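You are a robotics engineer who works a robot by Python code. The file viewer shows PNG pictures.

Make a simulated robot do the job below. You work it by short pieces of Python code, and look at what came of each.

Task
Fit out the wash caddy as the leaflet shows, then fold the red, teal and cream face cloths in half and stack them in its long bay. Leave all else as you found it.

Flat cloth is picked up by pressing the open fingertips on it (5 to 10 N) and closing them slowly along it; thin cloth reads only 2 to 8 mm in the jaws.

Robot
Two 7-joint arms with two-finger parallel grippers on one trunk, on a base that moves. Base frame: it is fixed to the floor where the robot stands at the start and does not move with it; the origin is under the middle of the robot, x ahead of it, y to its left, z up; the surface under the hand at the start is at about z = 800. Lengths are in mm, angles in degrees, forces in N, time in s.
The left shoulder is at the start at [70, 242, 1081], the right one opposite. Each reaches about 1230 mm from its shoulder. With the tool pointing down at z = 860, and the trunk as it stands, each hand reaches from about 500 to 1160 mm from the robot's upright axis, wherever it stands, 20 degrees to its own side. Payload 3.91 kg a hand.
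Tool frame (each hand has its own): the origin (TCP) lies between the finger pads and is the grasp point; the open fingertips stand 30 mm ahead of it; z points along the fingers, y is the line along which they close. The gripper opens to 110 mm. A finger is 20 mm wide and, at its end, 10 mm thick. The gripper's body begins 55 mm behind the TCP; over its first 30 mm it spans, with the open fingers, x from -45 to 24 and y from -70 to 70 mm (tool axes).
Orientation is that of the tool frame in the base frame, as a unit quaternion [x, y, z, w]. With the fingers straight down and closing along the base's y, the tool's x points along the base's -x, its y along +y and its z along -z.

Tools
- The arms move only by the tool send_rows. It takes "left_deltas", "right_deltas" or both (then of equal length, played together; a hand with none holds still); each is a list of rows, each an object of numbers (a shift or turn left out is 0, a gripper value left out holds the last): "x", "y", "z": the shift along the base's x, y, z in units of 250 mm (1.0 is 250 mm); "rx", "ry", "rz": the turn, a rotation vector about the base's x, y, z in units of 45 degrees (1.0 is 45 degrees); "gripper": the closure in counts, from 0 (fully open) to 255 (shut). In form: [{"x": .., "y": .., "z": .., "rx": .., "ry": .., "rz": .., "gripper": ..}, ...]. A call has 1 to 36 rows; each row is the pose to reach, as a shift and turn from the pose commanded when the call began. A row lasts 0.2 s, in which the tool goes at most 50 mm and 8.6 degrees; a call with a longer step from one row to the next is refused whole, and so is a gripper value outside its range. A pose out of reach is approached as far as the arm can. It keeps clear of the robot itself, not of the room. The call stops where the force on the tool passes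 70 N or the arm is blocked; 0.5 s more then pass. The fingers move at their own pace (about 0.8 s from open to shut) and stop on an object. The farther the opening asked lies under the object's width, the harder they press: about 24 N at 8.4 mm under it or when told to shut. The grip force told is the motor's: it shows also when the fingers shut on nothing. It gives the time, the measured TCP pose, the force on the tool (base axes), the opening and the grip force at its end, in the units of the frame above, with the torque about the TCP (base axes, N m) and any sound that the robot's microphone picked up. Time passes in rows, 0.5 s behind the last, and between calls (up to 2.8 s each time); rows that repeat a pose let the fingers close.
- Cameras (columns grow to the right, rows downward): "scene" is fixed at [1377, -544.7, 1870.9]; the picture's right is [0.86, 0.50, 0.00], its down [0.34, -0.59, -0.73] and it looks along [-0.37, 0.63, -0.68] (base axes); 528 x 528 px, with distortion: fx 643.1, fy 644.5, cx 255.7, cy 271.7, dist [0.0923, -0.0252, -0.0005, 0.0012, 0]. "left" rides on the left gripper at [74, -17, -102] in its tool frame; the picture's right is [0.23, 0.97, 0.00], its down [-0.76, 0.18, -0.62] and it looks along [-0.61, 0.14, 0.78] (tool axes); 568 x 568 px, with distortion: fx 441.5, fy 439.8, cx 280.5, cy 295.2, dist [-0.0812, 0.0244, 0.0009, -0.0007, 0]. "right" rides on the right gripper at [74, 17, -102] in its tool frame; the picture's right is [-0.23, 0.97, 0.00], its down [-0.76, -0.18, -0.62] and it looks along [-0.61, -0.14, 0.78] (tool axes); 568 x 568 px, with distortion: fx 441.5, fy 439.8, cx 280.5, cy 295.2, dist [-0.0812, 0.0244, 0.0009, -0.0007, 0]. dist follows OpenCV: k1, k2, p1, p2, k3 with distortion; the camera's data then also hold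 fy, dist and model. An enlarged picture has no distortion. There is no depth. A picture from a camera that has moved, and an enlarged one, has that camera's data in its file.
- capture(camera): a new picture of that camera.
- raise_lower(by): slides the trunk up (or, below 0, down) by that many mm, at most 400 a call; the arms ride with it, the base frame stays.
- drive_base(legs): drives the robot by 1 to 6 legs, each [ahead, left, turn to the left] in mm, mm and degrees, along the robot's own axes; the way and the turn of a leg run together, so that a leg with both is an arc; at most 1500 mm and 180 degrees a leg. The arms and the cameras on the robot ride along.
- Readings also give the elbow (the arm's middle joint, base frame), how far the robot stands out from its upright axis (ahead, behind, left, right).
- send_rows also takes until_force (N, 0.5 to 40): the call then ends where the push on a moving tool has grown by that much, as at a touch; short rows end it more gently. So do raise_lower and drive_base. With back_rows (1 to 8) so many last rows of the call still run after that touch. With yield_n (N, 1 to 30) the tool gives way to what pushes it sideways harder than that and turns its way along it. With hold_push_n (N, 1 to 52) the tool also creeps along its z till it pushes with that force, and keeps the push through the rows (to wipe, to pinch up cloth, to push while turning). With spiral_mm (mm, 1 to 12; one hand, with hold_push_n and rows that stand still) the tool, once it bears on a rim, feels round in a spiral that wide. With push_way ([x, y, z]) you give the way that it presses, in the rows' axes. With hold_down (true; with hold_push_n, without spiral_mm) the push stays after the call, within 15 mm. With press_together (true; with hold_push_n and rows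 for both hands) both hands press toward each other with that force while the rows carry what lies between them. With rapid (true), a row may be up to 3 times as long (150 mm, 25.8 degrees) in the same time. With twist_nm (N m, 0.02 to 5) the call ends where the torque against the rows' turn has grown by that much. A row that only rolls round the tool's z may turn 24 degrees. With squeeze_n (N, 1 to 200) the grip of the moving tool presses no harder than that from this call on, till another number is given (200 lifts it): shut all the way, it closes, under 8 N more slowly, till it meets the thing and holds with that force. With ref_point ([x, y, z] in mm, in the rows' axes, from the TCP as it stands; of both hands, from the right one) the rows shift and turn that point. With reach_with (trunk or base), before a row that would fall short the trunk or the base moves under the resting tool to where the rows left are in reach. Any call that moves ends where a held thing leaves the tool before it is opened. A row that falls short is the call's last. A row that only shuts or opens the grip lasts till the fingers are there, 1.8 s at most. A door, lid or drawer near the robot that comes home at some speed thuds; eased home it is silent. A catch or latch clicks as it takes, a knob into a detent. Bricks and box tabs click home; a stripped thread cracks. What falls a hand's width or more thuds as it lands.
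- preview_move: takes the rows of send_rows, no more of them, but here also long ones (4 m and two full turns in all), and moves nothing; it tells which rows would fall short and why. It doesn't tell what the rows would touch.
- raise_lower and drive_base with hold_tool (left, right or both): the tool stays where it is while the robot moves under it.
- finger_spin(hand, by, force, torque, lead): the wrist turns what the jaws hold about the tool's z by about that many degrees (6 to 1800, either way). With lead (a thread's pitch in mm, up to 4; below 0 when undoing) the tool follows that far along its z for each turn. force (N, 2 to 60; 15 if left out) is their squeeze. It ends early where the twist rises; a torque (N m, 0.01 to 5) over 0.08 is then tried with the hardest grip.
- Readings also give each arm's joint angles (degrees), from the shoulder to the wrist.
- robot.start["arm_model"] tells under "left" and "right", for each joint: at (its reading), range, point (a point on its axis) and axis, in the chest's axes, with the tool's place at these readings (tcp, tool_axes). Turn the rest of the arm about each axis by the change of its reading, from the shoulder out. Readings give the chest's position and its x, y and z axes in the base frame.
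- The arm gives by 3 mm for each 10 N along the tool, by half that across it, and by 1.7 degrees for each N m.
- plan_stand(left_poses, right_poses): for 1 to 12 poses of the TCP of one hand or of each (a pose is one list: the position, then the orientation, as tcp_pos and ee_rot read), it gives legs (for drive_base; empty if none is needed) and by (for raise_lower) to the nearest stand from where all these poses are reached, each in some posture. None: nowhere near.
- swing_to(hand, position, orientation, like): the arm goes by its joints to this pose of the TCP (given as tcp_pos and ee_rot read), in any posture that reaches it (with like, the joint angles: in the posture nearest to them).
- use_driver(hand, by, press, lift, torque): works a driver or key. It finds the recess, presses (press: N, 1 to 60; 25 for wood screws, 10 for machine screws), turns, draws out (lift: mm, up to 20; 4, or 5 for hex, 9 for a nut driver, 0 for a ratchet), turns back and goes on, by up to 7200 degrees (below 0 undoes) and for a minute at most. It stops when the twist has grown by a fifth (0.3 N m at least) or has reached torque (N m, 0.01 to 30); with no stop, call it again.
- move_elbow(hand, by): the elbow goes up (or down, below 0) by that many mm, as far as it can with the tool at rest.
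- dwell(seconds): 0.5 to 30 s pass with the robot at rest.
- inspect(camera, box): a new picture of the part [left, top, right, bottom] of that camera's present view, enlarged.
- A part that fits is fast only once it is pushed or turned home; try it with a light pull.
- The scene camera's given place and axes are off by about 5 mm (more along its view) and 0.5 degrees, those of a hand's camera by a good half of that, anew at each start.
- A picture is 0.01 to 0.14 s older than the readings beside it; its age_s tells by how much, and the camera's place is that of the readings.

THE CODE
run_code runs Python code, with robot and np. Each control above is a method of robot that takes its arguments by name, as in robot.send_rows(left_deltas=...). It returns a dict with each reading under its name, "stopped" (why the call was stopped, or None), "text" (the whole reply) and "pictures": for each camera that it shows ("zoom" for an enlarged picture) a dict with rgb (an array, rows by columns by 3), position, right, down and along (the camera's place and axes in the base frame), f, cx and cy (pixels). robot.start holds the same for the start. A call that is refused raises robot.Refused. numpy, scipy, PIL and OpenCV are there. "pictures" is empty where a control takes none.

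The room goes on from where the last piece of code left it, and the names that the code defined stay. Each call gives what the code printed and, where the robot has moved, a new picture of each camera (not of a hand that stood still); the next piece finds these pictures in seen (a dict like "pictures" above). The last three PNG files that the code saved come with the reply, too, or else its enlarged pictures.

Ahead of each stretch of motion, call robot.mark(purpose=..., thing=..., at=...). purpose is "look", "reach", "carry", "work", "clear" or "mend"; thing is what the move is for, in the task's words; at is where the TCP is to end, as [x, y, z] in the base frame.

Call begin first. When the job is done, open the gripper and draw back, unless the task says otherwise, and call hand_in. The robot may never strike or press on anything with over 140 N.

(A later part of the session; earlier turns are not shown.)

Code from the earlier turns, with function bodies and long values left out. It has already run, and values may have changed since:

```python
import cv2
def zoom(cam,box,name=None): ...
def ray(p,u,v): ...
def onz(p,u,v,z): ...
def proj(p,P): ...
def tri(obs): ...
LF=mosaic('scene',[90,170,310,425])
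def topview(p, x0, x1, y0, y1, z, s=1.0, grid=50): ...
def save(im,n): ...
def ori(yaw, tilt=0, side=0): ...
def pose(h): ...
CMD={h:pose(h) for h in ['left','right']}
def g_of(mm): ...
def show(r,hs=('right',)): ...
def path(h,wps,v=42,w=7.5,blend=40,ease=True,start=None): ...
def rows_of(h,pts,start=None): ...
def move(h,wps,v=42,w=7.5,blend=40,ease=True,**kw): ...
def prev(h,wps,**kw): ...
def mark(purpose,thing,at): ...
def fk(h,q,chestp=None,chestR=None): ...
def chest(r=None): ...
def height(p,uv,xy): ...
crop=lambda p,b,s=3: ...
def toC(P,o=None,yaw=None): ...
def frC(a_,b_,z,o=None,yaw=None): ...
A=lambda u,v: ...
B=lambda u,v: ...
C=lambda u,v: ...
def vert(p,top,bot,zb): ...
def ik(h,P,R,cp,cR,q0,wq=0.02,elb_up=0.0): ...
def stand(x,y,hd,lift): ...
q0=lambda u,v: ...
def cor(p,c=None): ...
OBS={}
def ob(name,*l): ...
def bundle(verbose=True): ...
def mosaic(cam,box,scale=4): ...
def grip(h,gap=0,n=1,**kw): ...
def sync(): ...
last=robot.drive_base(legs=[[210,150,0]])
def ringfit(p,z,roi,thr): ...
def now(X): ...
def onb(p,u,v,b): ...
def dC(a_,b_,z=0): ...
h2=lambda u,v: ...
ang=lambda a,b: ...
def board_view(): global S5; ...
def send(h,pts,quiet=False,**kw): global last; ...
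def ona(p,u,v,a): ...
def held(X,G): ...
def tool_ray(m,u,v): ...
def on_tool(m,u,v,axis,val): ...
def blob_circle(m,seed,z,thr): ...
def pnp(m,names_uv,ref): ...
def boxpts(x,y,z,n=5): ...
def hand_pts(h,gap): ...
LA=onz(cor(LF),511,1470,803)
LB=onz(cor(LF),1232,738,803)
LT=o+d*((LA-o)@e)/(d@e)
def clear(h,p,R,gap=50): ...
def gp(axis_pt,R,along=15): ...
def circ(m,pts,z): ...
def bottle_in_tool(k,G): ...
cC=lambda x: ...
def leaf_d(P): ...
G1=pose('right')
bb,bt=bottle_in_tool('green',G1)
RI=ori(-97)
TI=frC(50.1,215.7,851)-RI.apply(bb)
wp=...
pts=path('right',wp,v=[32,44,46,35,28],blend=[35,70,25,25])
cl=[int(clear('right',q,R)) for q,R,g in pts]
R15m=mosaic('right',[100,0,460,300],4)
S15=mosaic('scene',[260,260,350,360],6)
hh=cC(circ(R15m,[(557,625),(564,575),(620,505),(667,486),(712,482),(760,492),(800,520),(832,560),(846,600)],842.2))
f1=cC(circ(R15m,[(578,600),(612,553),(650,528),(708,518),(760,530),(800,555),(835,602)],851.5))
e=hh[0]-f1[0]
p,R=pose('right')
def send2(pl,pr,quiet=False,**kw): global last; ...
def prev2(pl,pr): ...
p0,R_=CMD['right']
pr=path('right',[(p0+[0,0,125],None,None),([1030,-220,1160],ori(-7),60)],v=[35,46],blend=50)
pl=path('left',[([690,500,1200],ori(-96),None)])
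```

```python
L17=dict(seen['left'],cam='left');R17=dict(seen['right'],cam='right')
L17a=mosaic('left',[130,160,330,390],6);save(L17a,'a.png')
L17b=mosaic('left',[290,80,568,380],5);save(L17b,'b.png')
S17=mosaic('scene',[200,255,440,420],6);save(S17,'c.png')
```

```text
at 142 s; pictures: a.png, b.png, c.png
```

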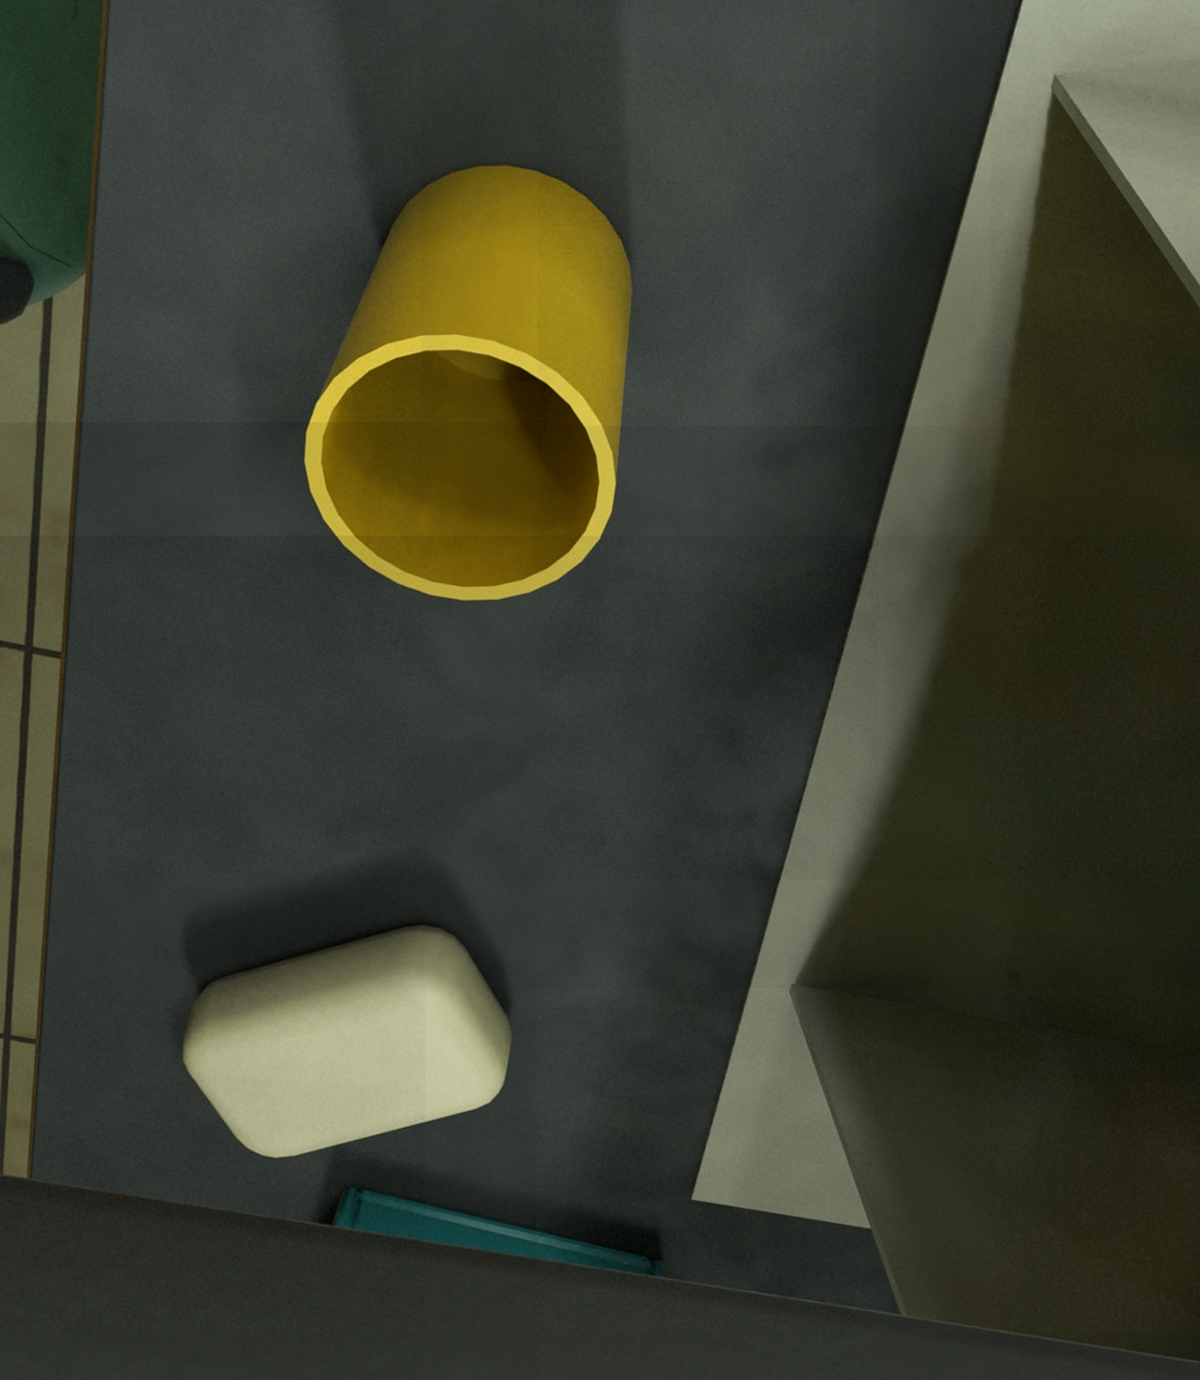

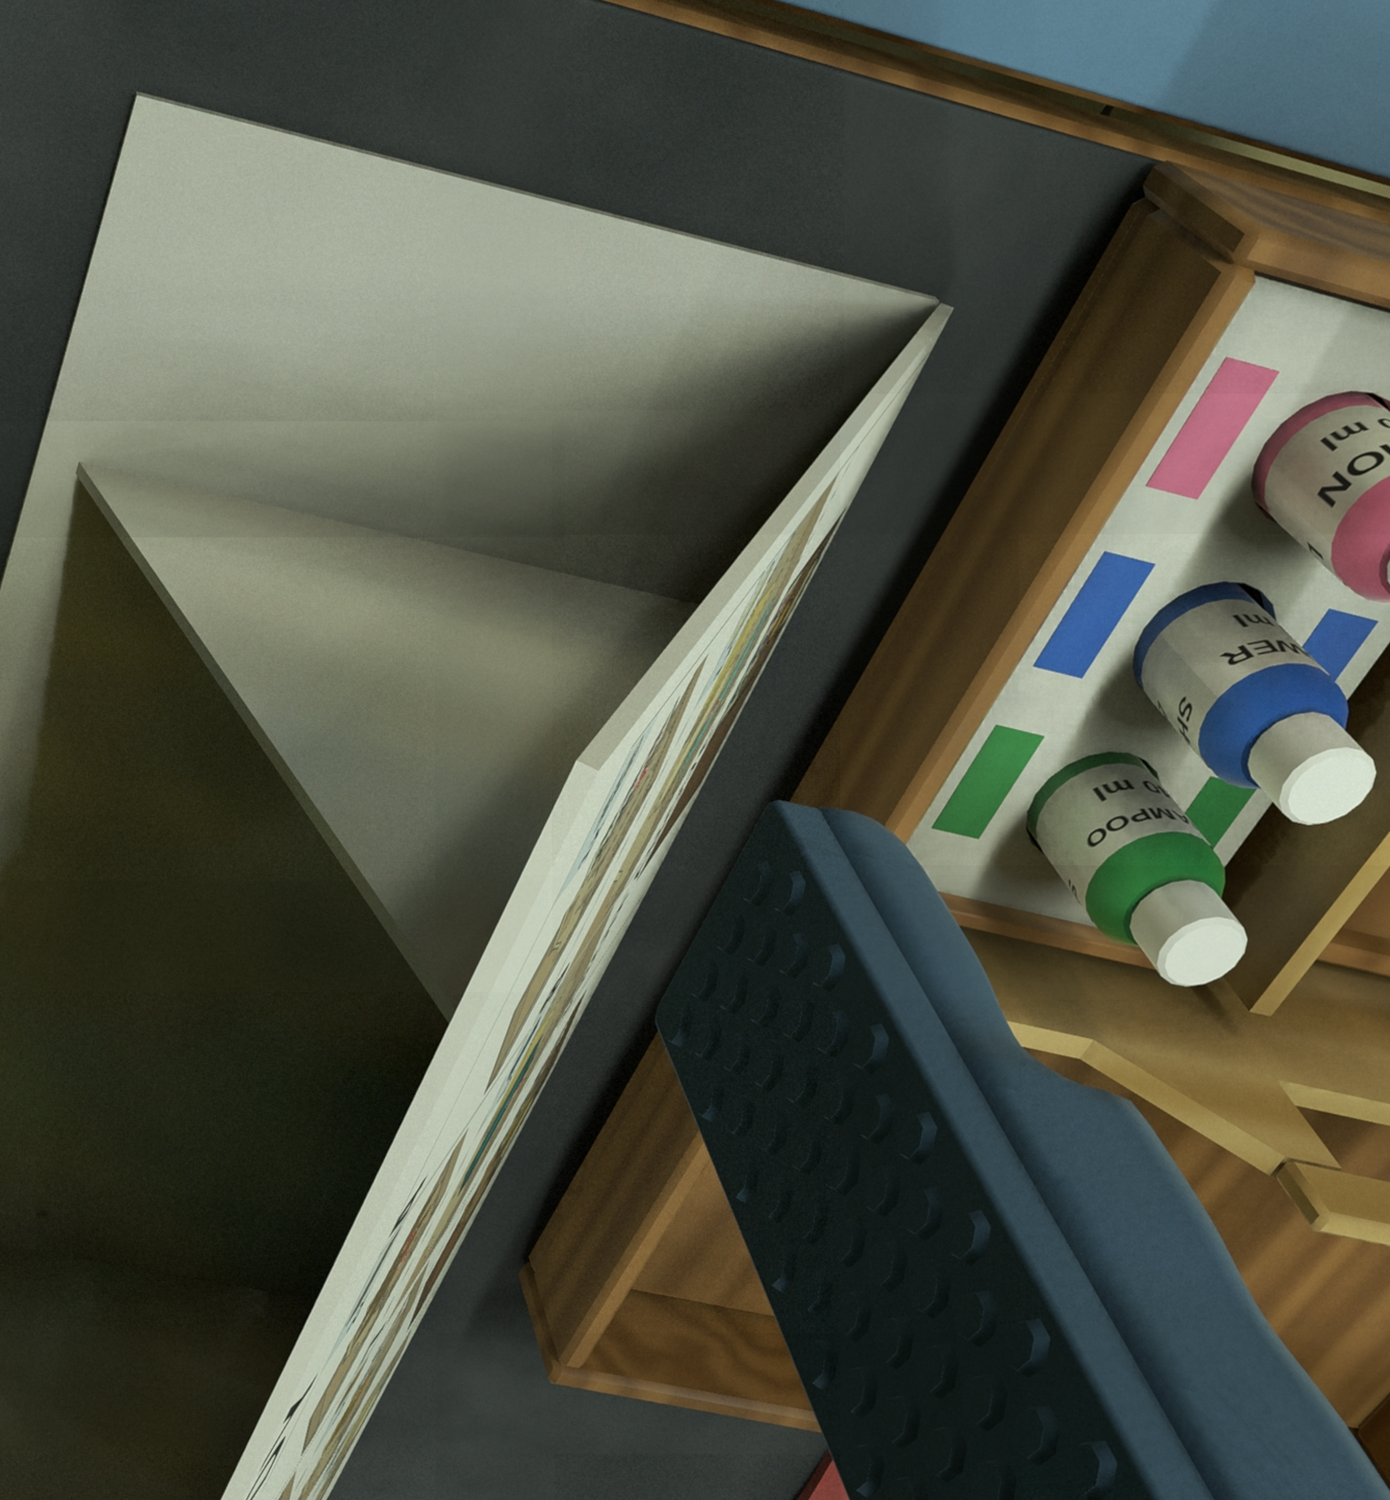

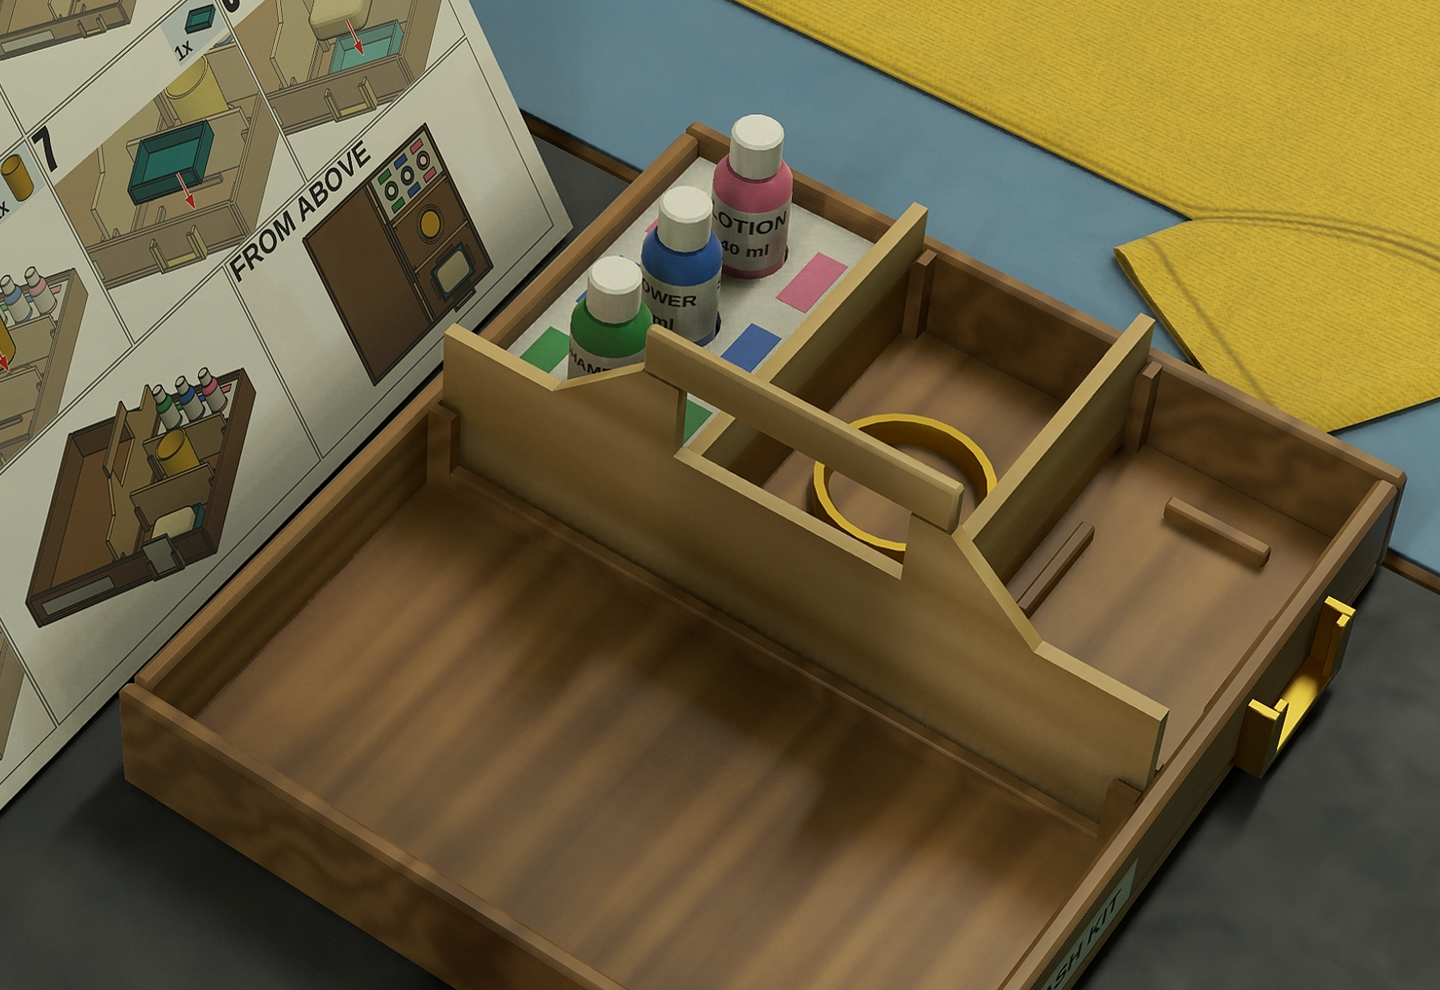

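```python
RG=R15m
ob('lfb',(L17a,692,1199));ob('lfTL',(LF,916,55),(L17b,600,770));ob('lfBL',(LF,1232,738),(L17b,953,308))
ob('gcap2',(S17,616,275),(L17b,1205,951));ob('bcap2',(S17,686,205),(L17b,1329,786))
ob('k1',(RG,340,573),(L17b,997,726),(S17,556,327));ob('k2',(RG,457,545),(L17b,1044,737))
ob('k3',(RG,153,71),(L17b,1106,551));ob('k4',(RG,290,31),(L17b,1154,564));ob('k5',(RG,281,417),(L17b,1033,667));ob('k6',(RG,404,385),(L17b,1081,678))
ob('k7',(RG,1249,912),(L17b,1251,1012));ob('k8',(RG,1310,899),(L17b,1270,1016))
PT=bundle(False)
for n in ['lfb','lfTL','lfBL','gcap2','bcap2','k1','k2','k3','k5','k7','k8','colL','c_d2rn1']:print(n,PT[n],toC(PT[n]),tri([(cor(p),u,v) for p,u,v in OBS[n]])[1])
print('base',circ(L17a,[(385,240),(405,203),(440,176),(495,165),(545,173),(590,202),(618,238),(631,275)],802.5))
for z in [875,880,885,890,895]:print(z,circ(L17a,[(305,450),(330,383),(385,343),(450,334),(520,352),(585,405),(615,480),(590,555),(530,592),(470,600),(400,585),(335,535)],z))
```

```text
scene [4.05, -1.59, 2.73, -0.27, -0.07, 0.13]
left [-1.92, -0.55, -1.86, -0.0, -0.01, -0.19]
right [1.35, 1.17, 4.12, -0.01, -0.1, -0.1]
lfb [683.2  30.8 802.8] [-215.8 -113.5  802.8] [0.2, 0.3, 0.0, 0.1]
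lfTL [ 773.1  442.5 1065.6] [-177.5  306.1 1065.6] [0.1, 0.1]
lfBL [921.7 426.4 805.6] [-28.  308.5 805.6] [0.2, 0.2]
gcap2 [987.7 324.6 903.4] [ 50.  215.6 903.4] [0.0, 0.0]
bcap2 [993.4 368.3 903.3] [ 50.3 259.7 903.3] [0.1, 0.1]
k1 [954.7 343.4 842.8] [ 14.9 230.2 842.8] [0.7, 0.7, 1.3]
k2 [966.9 341.6 842.5] [ 27.3 230.  842.5] [0.1, 0.1]
k3 [959.9 389.1 842.9] [ 14.5 276.2 842.9] [0.1, 0.1]
k5 [956.1 359.2 842.8] [ 14.4 246.1 842.8] [0.0, 0.0]
k7 [1033.1  288.2  870.8] [ 99.6 185.1 870.8] [0.0, 0.0]
k8 [1039.3  286.8  869.7] [105.9 184.6 869.7] [0.0, 0.0]
colL [1342.2  748.6  804. ] [349.5 680.2 804. ] [0.3, 0.3]
c_d2rn1 [1118.9  276.   850.4] [186.2 183.7 850.4] [0.1, 0.0, 0.1]
base [624.  305.4  26.1]
875 [623.9 302.9  29.2]
880 [624.5 306.   28.9]
885 [625.1 309.2  28.6]
890 [625.6 312.3  28.2]
895 [626.2 315.5  27.9]
at 142 s; pictures: none, as the robot has not moved
```

```python
BK=np.array([624.3,305.4,880.0])
mark('reach','beaker',BK)
last=robot.raise_lower(by=110);sync();show(last,('left','right'))
RK=ori(-96)
wp=[([672,470,1090],None,90),([636,340,985],None,None),(BK+[0,3,65],RK,None)]
pts=path('left',wp,v=[44,42,30],blend=[70,25]);cl=[int(clear('left',q,R,90)) for q,R,g in pts];print(cl)
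sh=np.array(last['chest position'])+[61,239,0];print([int(np.linalg.norm(q+[0,0,190]-sh)) for q,R,g in pts])
r=robot.preview_move(left_deltas=rows_of('left',pts));print(r['text'])
```

```text
t 143.6 stopped None
left [ 686.3  499.1 1312.2] yaw -96.2 zax [0.001, -0.004, -1.0] F [0.3, -0.3, 0.2] M [0.03, 0.03, -0.01] gap 110.0 0.1 J [131.9, 78.2, -117.0, 140.3, 105.6, -92.5, -35.6] elb [399.0, 915.0, 1471.0]
right [1030.2 -220.3 1268.9] yaw -7.1 zax [-0.003, 0.008, -1.0] F [-0.3, 0.4, 0.1] M [-0.06, -0.03, 0.0] gap 60.0 0.0 J [97.1, 55.4, -91.5, 95.6, -85.4, 93.4, -132.6] elb [616.0, -516.0, 1429.0]
[195, 153, 112, 74, 44, 42, 45, 43, 45, 50, 54, 57]
[426, 414, 408, 405, 405, 405, 404, 405, 410, 418, 427, 432]
every row is in reach
at 144 s; pictures: scene, right, left
```

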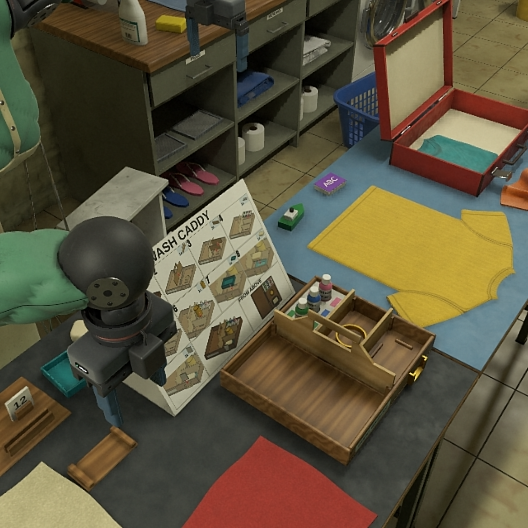

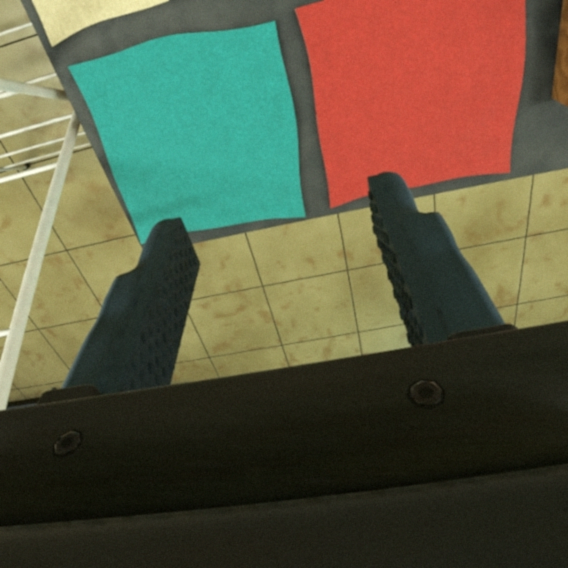

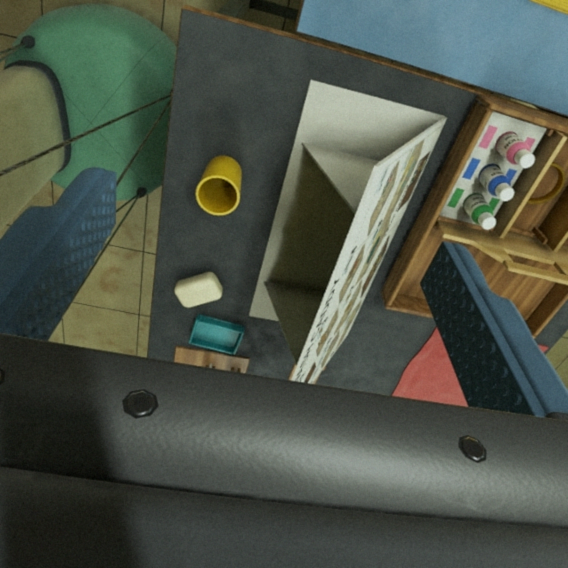

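```python
R18=dict(seen['right'],cam='right');R18m=mosaic('right',[0,0,568,290],3)
r=send('left',pts)
L19=mosaic('left',[0,0,568,380],3);save(L19,'a.png')
```

```text
t 147.0 stopped None
left [624.4 308.9 945.1] yaw -95.7 zax [-0.001, 0.001, -1.0] F [0.3, -0.4, 0.3] M [0.05, 0.03, 0.0] gap 90.0 0.0 J [85.5, 46.7, -125.6, 140.2, 56.0, -69.0, 5.4] elb [671.0, 766.0, 1338.0]
["left joints allow a turn about the tool's z of: [190.0, -180.0]"]
at 147 s; pictures: scene, left, a.png
```

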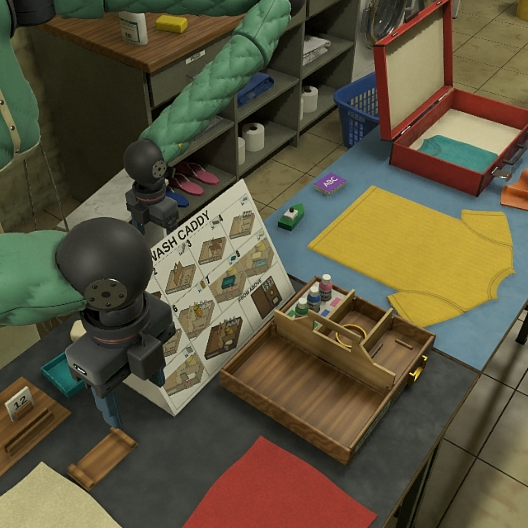

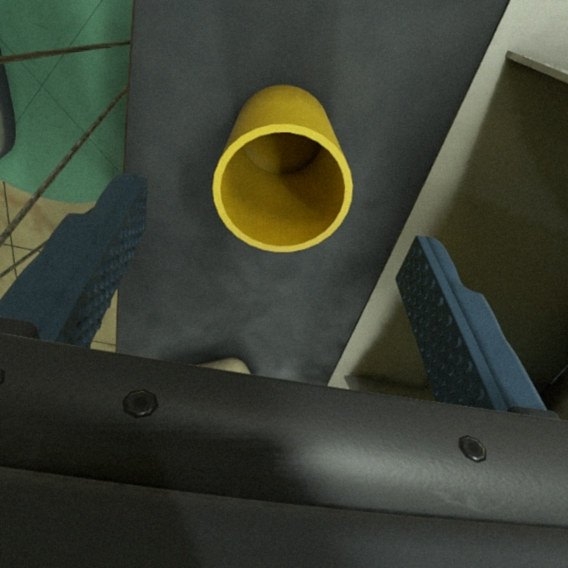

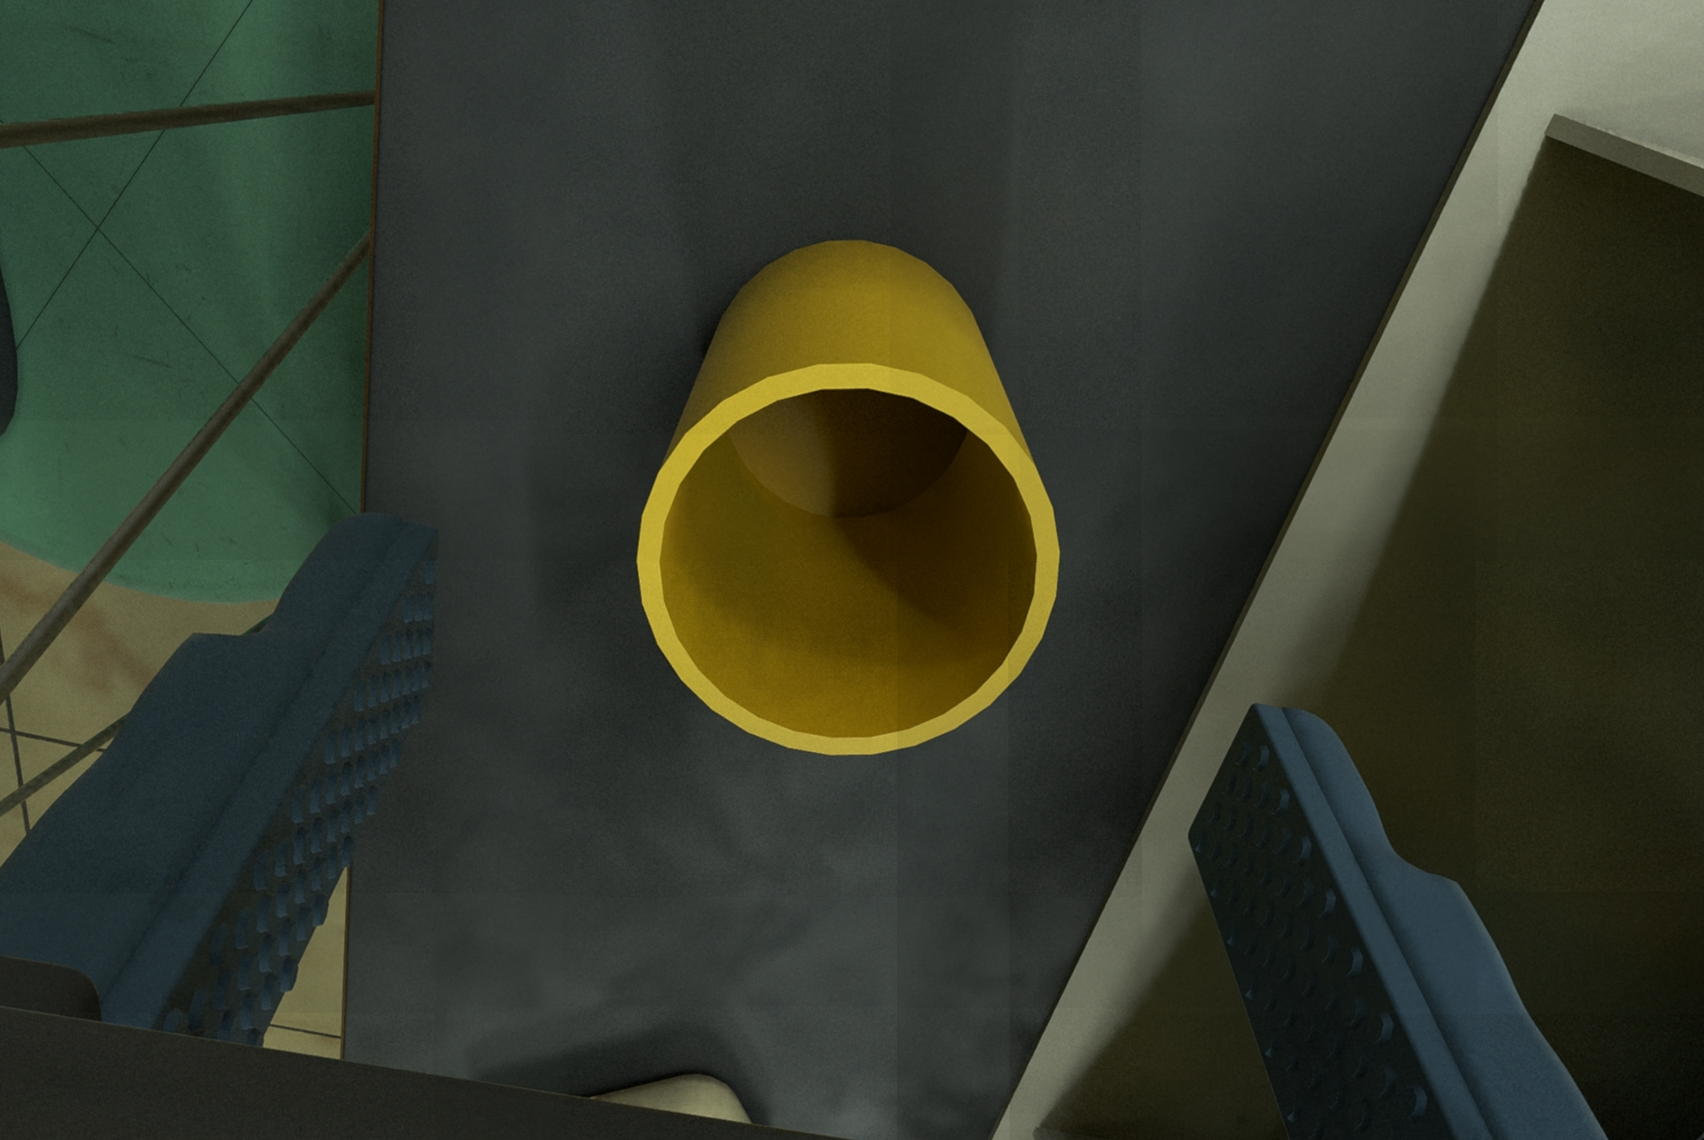

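```python
ob('stiff',(L17a,1057,75),(L19,1555,114));PT=bundle(False);print(PT['stiff'],tri([(cor(p),u,v) for p,u,v in OBS['stiff']])[1])
print('base',circ(L19,[(722,318),(745,283),(780,256),(850,239),(920,257),(955,287),(975,318)],802.5),circ(L17a,[(385,240),(405,203),(440,176),(495,165),(545,173),(590,202),(618,238),(631,275)],802.5))
for z in [877,879,881]:print(z,circ(L19,[(637,560),(660,470),(722,401),(820,364),(920,373),(1000,425),(1046,500),(1059,560),(1030,660),(960,725),(870,754),(790,748),(700,695),(655,635)],z),circ(L17a,[(305,450),(330,383),(385,343),(450,334),(520,352),(585,405),(615,480),(590,555),(530,592),(470,600),(400,585),(335,535)],z))
print('tips',[on_tool(L19,*q,2,27.7) for q in [(1253,705),(1189,836),(438,531)]])
```

```text
scene [4.05, -1.59, 2.72, -0.27, -0.07, 0.13]
left [-1.93, -0.56, -1.86, -0.0, -0.01, -0.19]
right [1.35, 1.18, 4.12, -0.01, -0.1, -0.1]
[731.5 364.7 803.2] [0.0, 0.0]
base [624.2 305.4  25.9] [624.  305.4  26.1]
877 [624.3 304.   29.3] [624.1 304.1  29.1]
879 [624.2 304.9  29. ] [624.3 305.4  29. ]
881 [624.1 305.9  28.6] [624.6 306.6  28.8]
tips [array([ 9.2, 44.7, 27.7]), array([-9.9, 44.8, 27.7]), array([  9.1, -47. ,  27.7])]
at 147 s; pictures: none, as the robot has not moved
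```

```python
BK=np.array([624.2,305.2,880.0])
r=move('left',[(BK+[0,-0.3,0],RK,None)],v=26)
r=grip('left',0,squeeze_n=12)
G1=pose('left');kb=G1[1].inv().apply(np.array([624.2,305.3,802.5])-G1[0]);kb[1]=0;print(kb)
assert 52<last['left_finger_gap']<60
RING=np.array([1091.5,358.4]);RI=ori(-7);TI=np.array([*RING,832])-RI.apply(kb);p0,_=CMD['left']
wp=[(p0+[0,5,45],None,None),([668,450,975],None,None),([730,585,1010],None,None),([900,570,1030],ori(-60),None),(TI+[0,0,105],RI,None),(TI,None,None)]
pts=path('left',wp,v=[25,40,44,44,42,28],blend=[25,60,70,80,40]);cl=[int(clear('left',q,R,58)) for q,R,g in pts];print(cl,[int(np.linalg.norm(q+[0,0,190]-sh)) for q,R,g in pts])
print([int(leaf_d(np.array([q+R.apply(kb),q+R.apply(kb/2)])).min()-29) for q,R,g in pts])
assert min(cl)>30
r=robot.preview_move(left_deltas=rows_of('left',pts));print(r['text']);assert 'every row' in r['text']
mark('carry','beaker',TI-[0,0,21])
r=send('left',pts)
L20=mosaic('left',[60,0,500,340],4);save(L20,'a.png')
S20=mosaic('scene',[300,260,400,380],6);save(crop(S20,(0,0,600,720),2),'b.png')
p,R=pose('left');print(toC(p+R.apply(kb)),toC([*RING,0]))
```

```text
t 148.2 stopped None
left [624.1 305.4 880. ] yaw -95.7 zax [-0.003, 0.0, -1.0] F [0.2, -0.4, 0.3] M [0.05, 0.02, 0.0] gap 90.0 0.0 J [78.8, 45.0, -126.0, 135.0, 50.2, -67.2, 5.5] elb [673.0, 754.0, 1290.0]
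["left joints allow a turn about the tool's z of: [190.0, -220.0]"]
t 150.2 stopped None
left [624.3 305.1 880.5] yaw -95.7 zax [-0.004, -0.001, -1.0] F [-0.1, -0.3, 2.4] M [-0.06, 0.09, -0.01] gap 54.5 10.6 J [78.8, 45.1, -126.0, 135.0, 50.5, -67.0, 5.2] elb [672.0, 755.0, 1291.0]
["left joints allow a turn about the tool's z of: [190.0, -220.0]"]
[ 0.3  0.  78. ]
[74, 67, 54, 44, 37, 29, 18, 39, 67, 78, 84, 86, 81, 82, 92, 97, 103, 122, 136, 160, 186, 199, 191, 178, 164, 158] [465, 449, 440, 439, 442, 449, 463, 482, 507, 536, 562, 590, 618, 643, 668, 691, 712, 734, 757, 782, 807, 828, 839, 847, 855, 859]
[185, 173, 159, 147, 135, 122, 109, 107, 112, 113, 110, 104, 103, 99, 95, 93, 93, 103, 120, 142, 166, 176, 168, 157, 149, 146]
Traceback (most recent call last):
  File "code76", line 11, in <module>
    assert min(cl)>30
           ^^^^^^^^^^
AssertionError
at 150 s; pictures: scene, left
```

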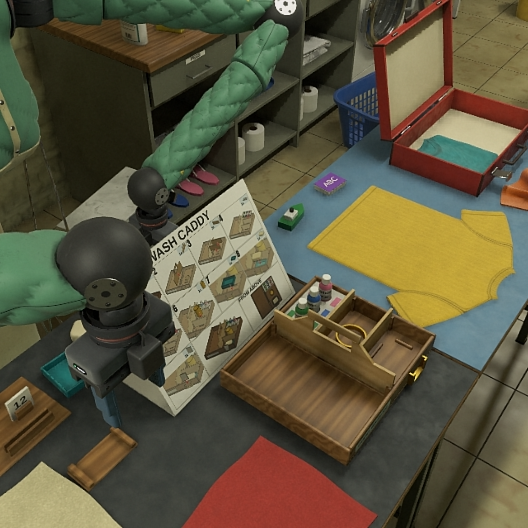

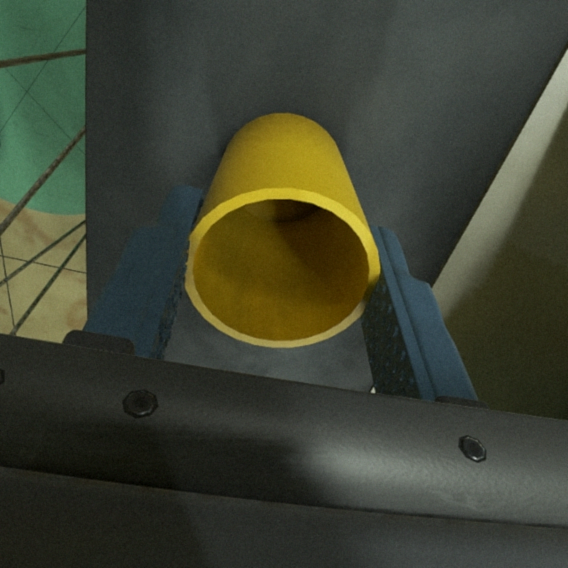

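```python
wp=[(p0+[0,5,45],None,None),([645,470,965],None,None),([715,600,1005],None,None),([900,575,1030],ori(-60),None),(TI+[0,0,105],RI,None),(TI,None,None)]
pts=path('left',wp,v=[25,40,44,44,42,28],blend=[25,60,70,80,40]);cl=[int(clear('left',q,R,58)) for q,R,g in pts];print(cl,[int(np.linalg.norm(q+[0,0,190]-sh)) for q,R,g in pts])
assert min(cl)>30
r=robot.preview_move(left_deltas=rows_of('left',pts));print(r['text']);assert 'every row' in r['text']
mark('carry','beaker',TI-[0,0,21])
r=send('left',pts)
L20=mosaic('left',[60,0,500,340],4);save(L20,'a.png')
S20=mosaic('scene',[300,260,400,380],6);save(crop(S20,(0,0,600,720),2),'b.png')
p,R=pose('left');print(toC(p+R.apply(kb)),toC([*RING,0]))
```

```text
[74, 67, 60, 57, 55, 52, 44, 56, 84, 93, 98, 93, 90, 86, 96, 99, 103, 120, 135, 158, 185, 199, 192, 178, 164, 158] [465, 449, 437, 433, 433, 438, 450, 470, 495, 526, 554, 583, 613, 641, 666, 689, 710, 732, 756, 780, 806, 827, 839, 847, 855, 859]
every row is in reach
t 156.0 stopped None
left [1091.3  358.8  909.8] yaw -6.7 zax [-0.004, -0.004, -1.0] F [0.3, -0.2, -0.1] M [0.02, 0.03, 0.0] gap 54.5 11.1 J [82.4, 34.1, -109.4, 79.4, 87.7, -65.2, 40.2] elb [743.0, 667.0, 1317.0]
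["left joints allow a turn about the tool's z of: [210.0, -130.0]"]
[148.  262.  831.8] [148.9 262.    0. ]
at 156 s; pictures: scene, left, a.png, b.png
```

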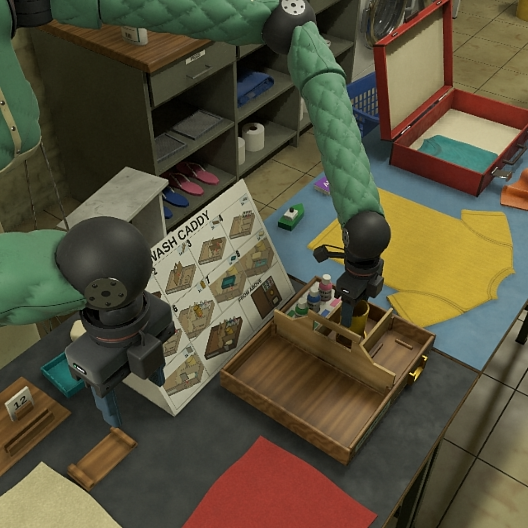

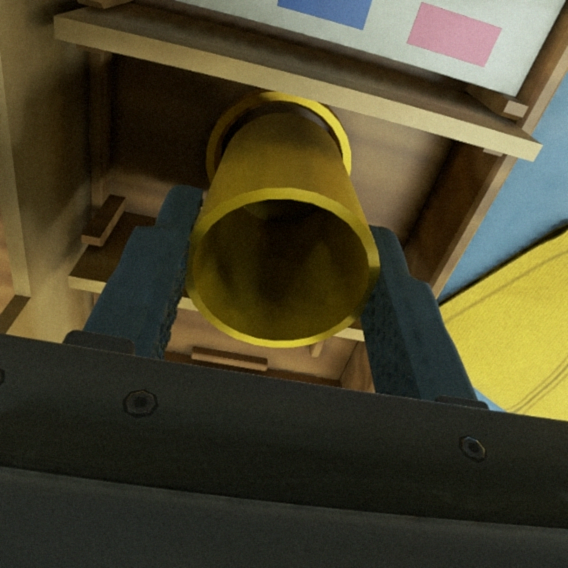

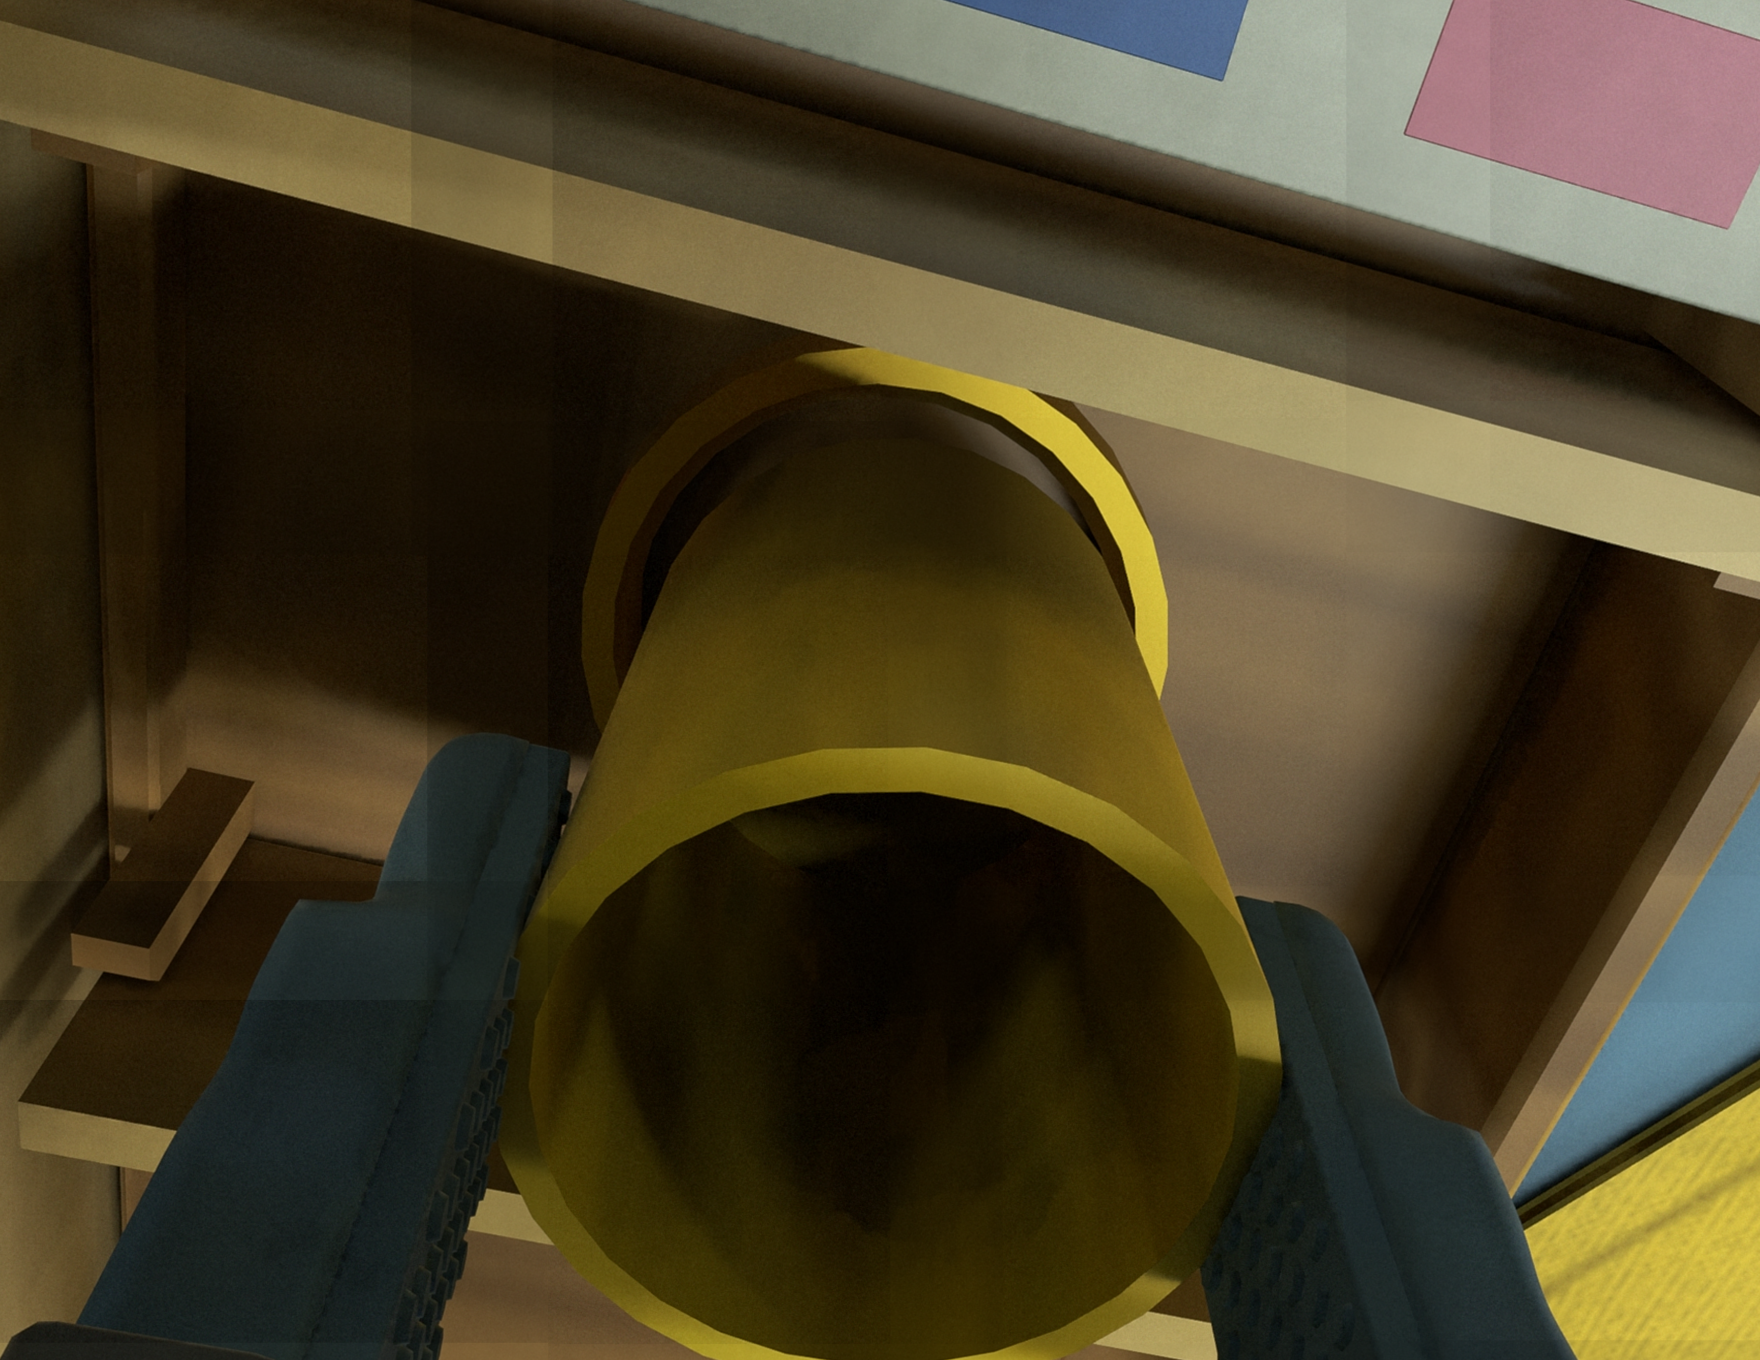

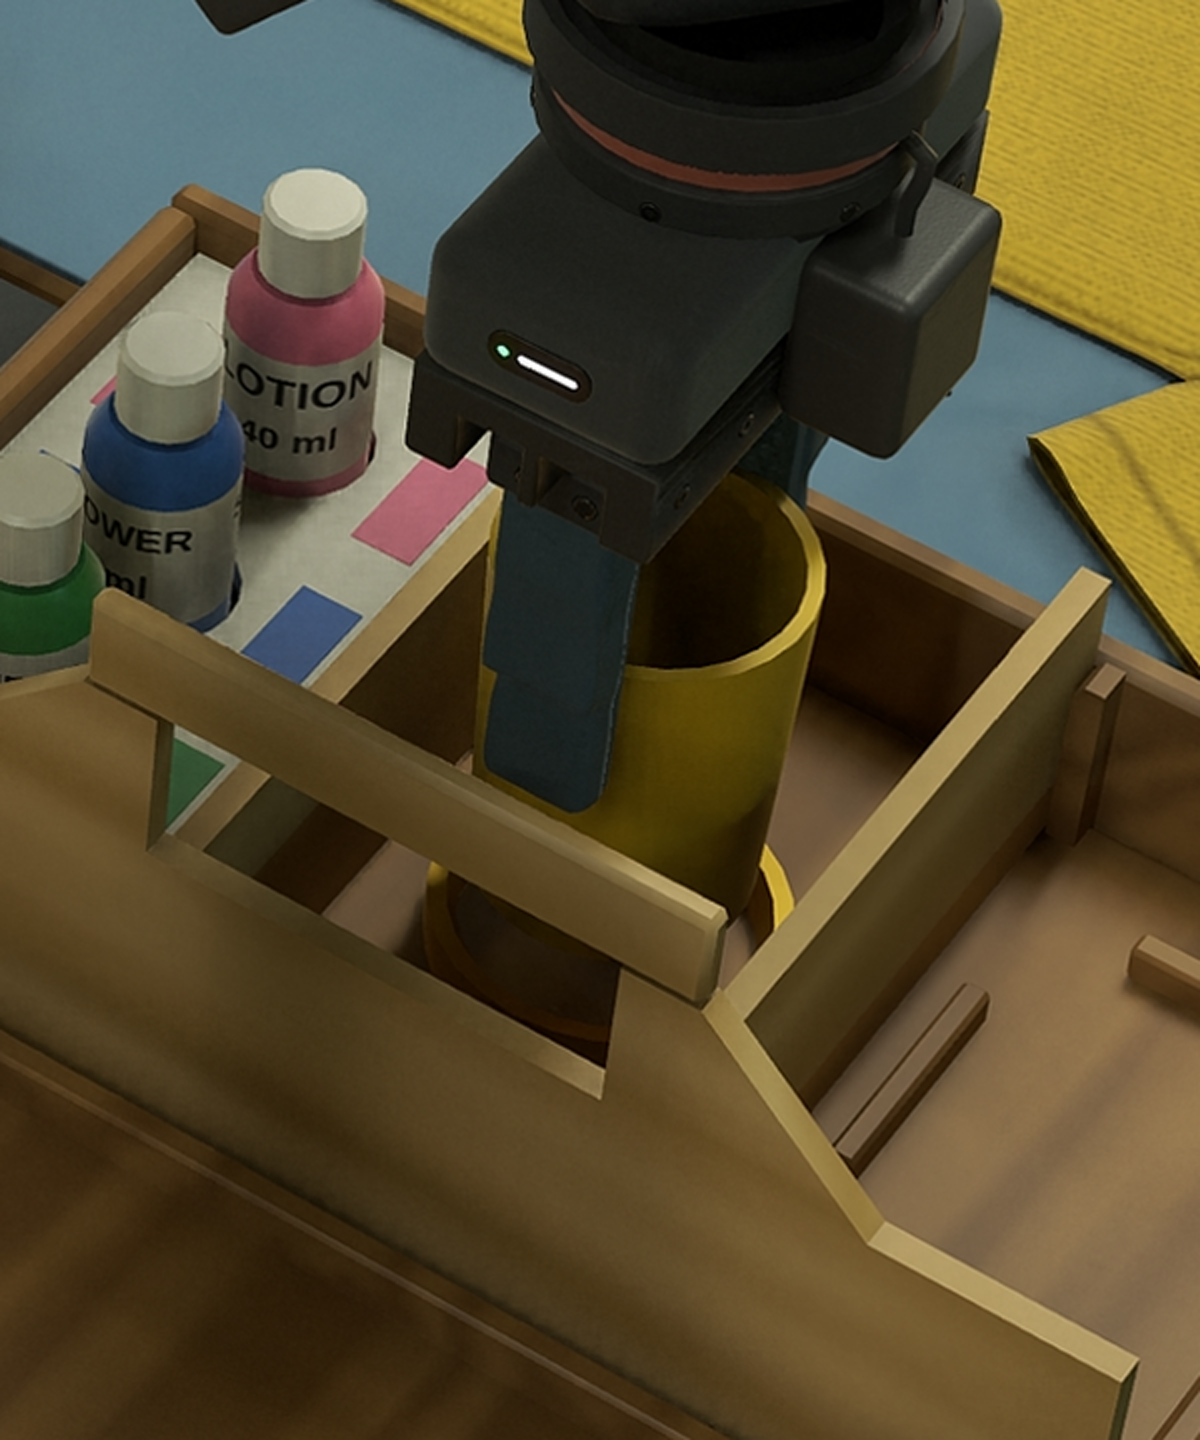

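```python
print('ring',cC(circ(L20,[(615,670),(616,600),(672,479),(750,415),(878,383),(990,412),(1075,485),(1135,600)],820.7)),'foot',cC(circ(L20,[(690,540),(730,487),(800,450),(900,438),(980,456),(1050,495),(1090,545)],832)))
ob('c_d2rn1',(L20,72,933));ob('c_d2rn2',(L20,73,965));ob('c_d2rn3',(L20,160,981));ob('k9',(S17,838,260),(L20,1729,229));ob('k10',(S17,806,312),(L20,1404,133))
PT=bundle(False)
for n in ['c_d2rn1','c_d2rn3','k9','k10']:print(n,toC(PT[n]),tri([(cor(p),u,v) for p,u,v in OBS[n]])[1])
p0,R_=CMD['left']
r=send('left',[(p0+dC(0.8,0,-dz),R_,None) for dz in [5,10,15,19,22,25,28]],until_force=5)
p,R=pose('left');print(toC(p+R.apply(kb)))
```

```text
ring (array([151.1, 259.2]), 29.5) foot (array([148.7, 260.1]), 25.5)
scene [3.61, -1.39, 2.33, -0.25, -0.05, 0.16]
left [-0.23, -2.13, -0.56, -0.14, -0.09, -0.14]
right [1.33, 1.49, 3.77, -0.01, -0.1, -0.09]
c_d2rn1 [186.3 183.4 850.9] [0.1, 0.3, 0.2, 0.5]
c_d2rn3 [190.6 191.5 850.8] [0.3, 0.4, 0.2, 0.3]
k9 [ 85.5 315.6 852.3] [0.9, 0.9]
k10 [ 86.6 290.2 845.8] [0.3, 0.3]
t 157.6 stopped stopped in row 5 (left hand): the force on the tool changed by as much as was asked; the commanded pose now lies on the row's line, as far along as the tool got
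left [1093.   358.2  894.9] yaw -6.8 zax [-0.004, -0.004, -1.0] F [0.9, -0.6, 1.2] M [0.0, -0.03, -0.01] gap 54.5 11.0 J [81.9, 33.5, -110.1, 78.3, 87.9, -64.0, 39.8] elb [745.0, 662.0, 1310.0]
["left joints allow a turn about the tool's z of: [210.0, -130.0]", "stopped in row 5 (left hand): the force on the tool changed by as much as was asked; the commanded pose now lies on the row's line, as far along as the tool got"]
[149.8 261.7 816.9]
at 158 s; pictures: scene, left
```

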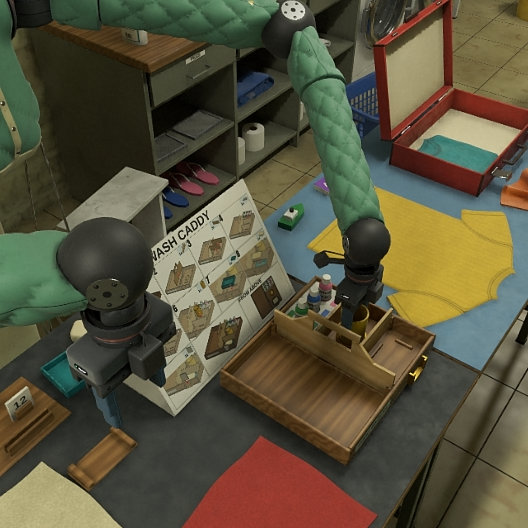

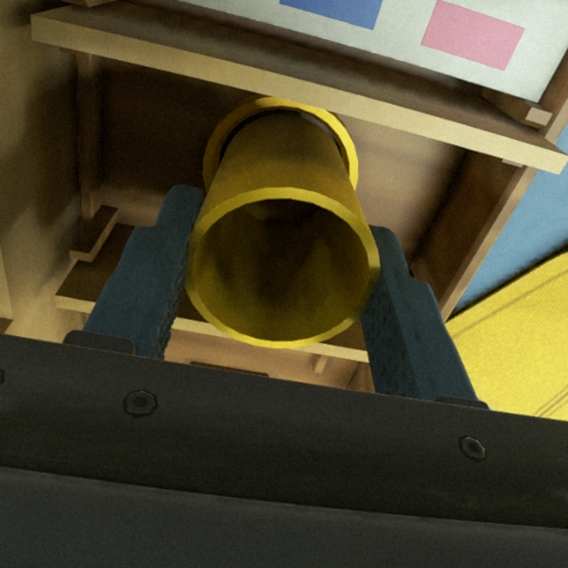

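```python
OBS['k9']=[(S17,848,267),(L20,1729,229)];PT=bundle(False)
for n in ['c_d2rn1','c_d2rn3','k9','k10']:print(n,toC(PT[n]),tri([(cor(p),u,v) for p,u,v in OBS[n]])[1])
L21=mosaic('left',[130,40,430,360],5);save(cv2.convertScaleAbs(L21['rgb'],alpha=1.6),'a.png')
S21=mosaic('scene',[300,260,400,380],6);save(cv2.convertScaleAbs(crop(S21,(0,0,600,720),2),alpha=1.5),'b.png')
```

```text
scene [3.81, -1.67, 2.5, -0.26, -0.05, 0.16]
left [0.16, -1.85, -0.71, -0.11, -0.13, -0.13]
right [1.36, 1.46, 3.82, -0.01, -0.1, -0.1]
c_d2rn1 [186.3 183.4 850.9] [0.1, 0.3, 0.2, 0.4]
c_d2rn3 [190.6 191.6 850.8] [0.4, 0.4, 0.2, 0.4]
k9 [ 86.6 320.  845.1] [0.0, 0.0]
k10 [ 86.6 290.6 845.4] [0.2, 0.2]
at 158 s; pictures: a.png, b.png
```

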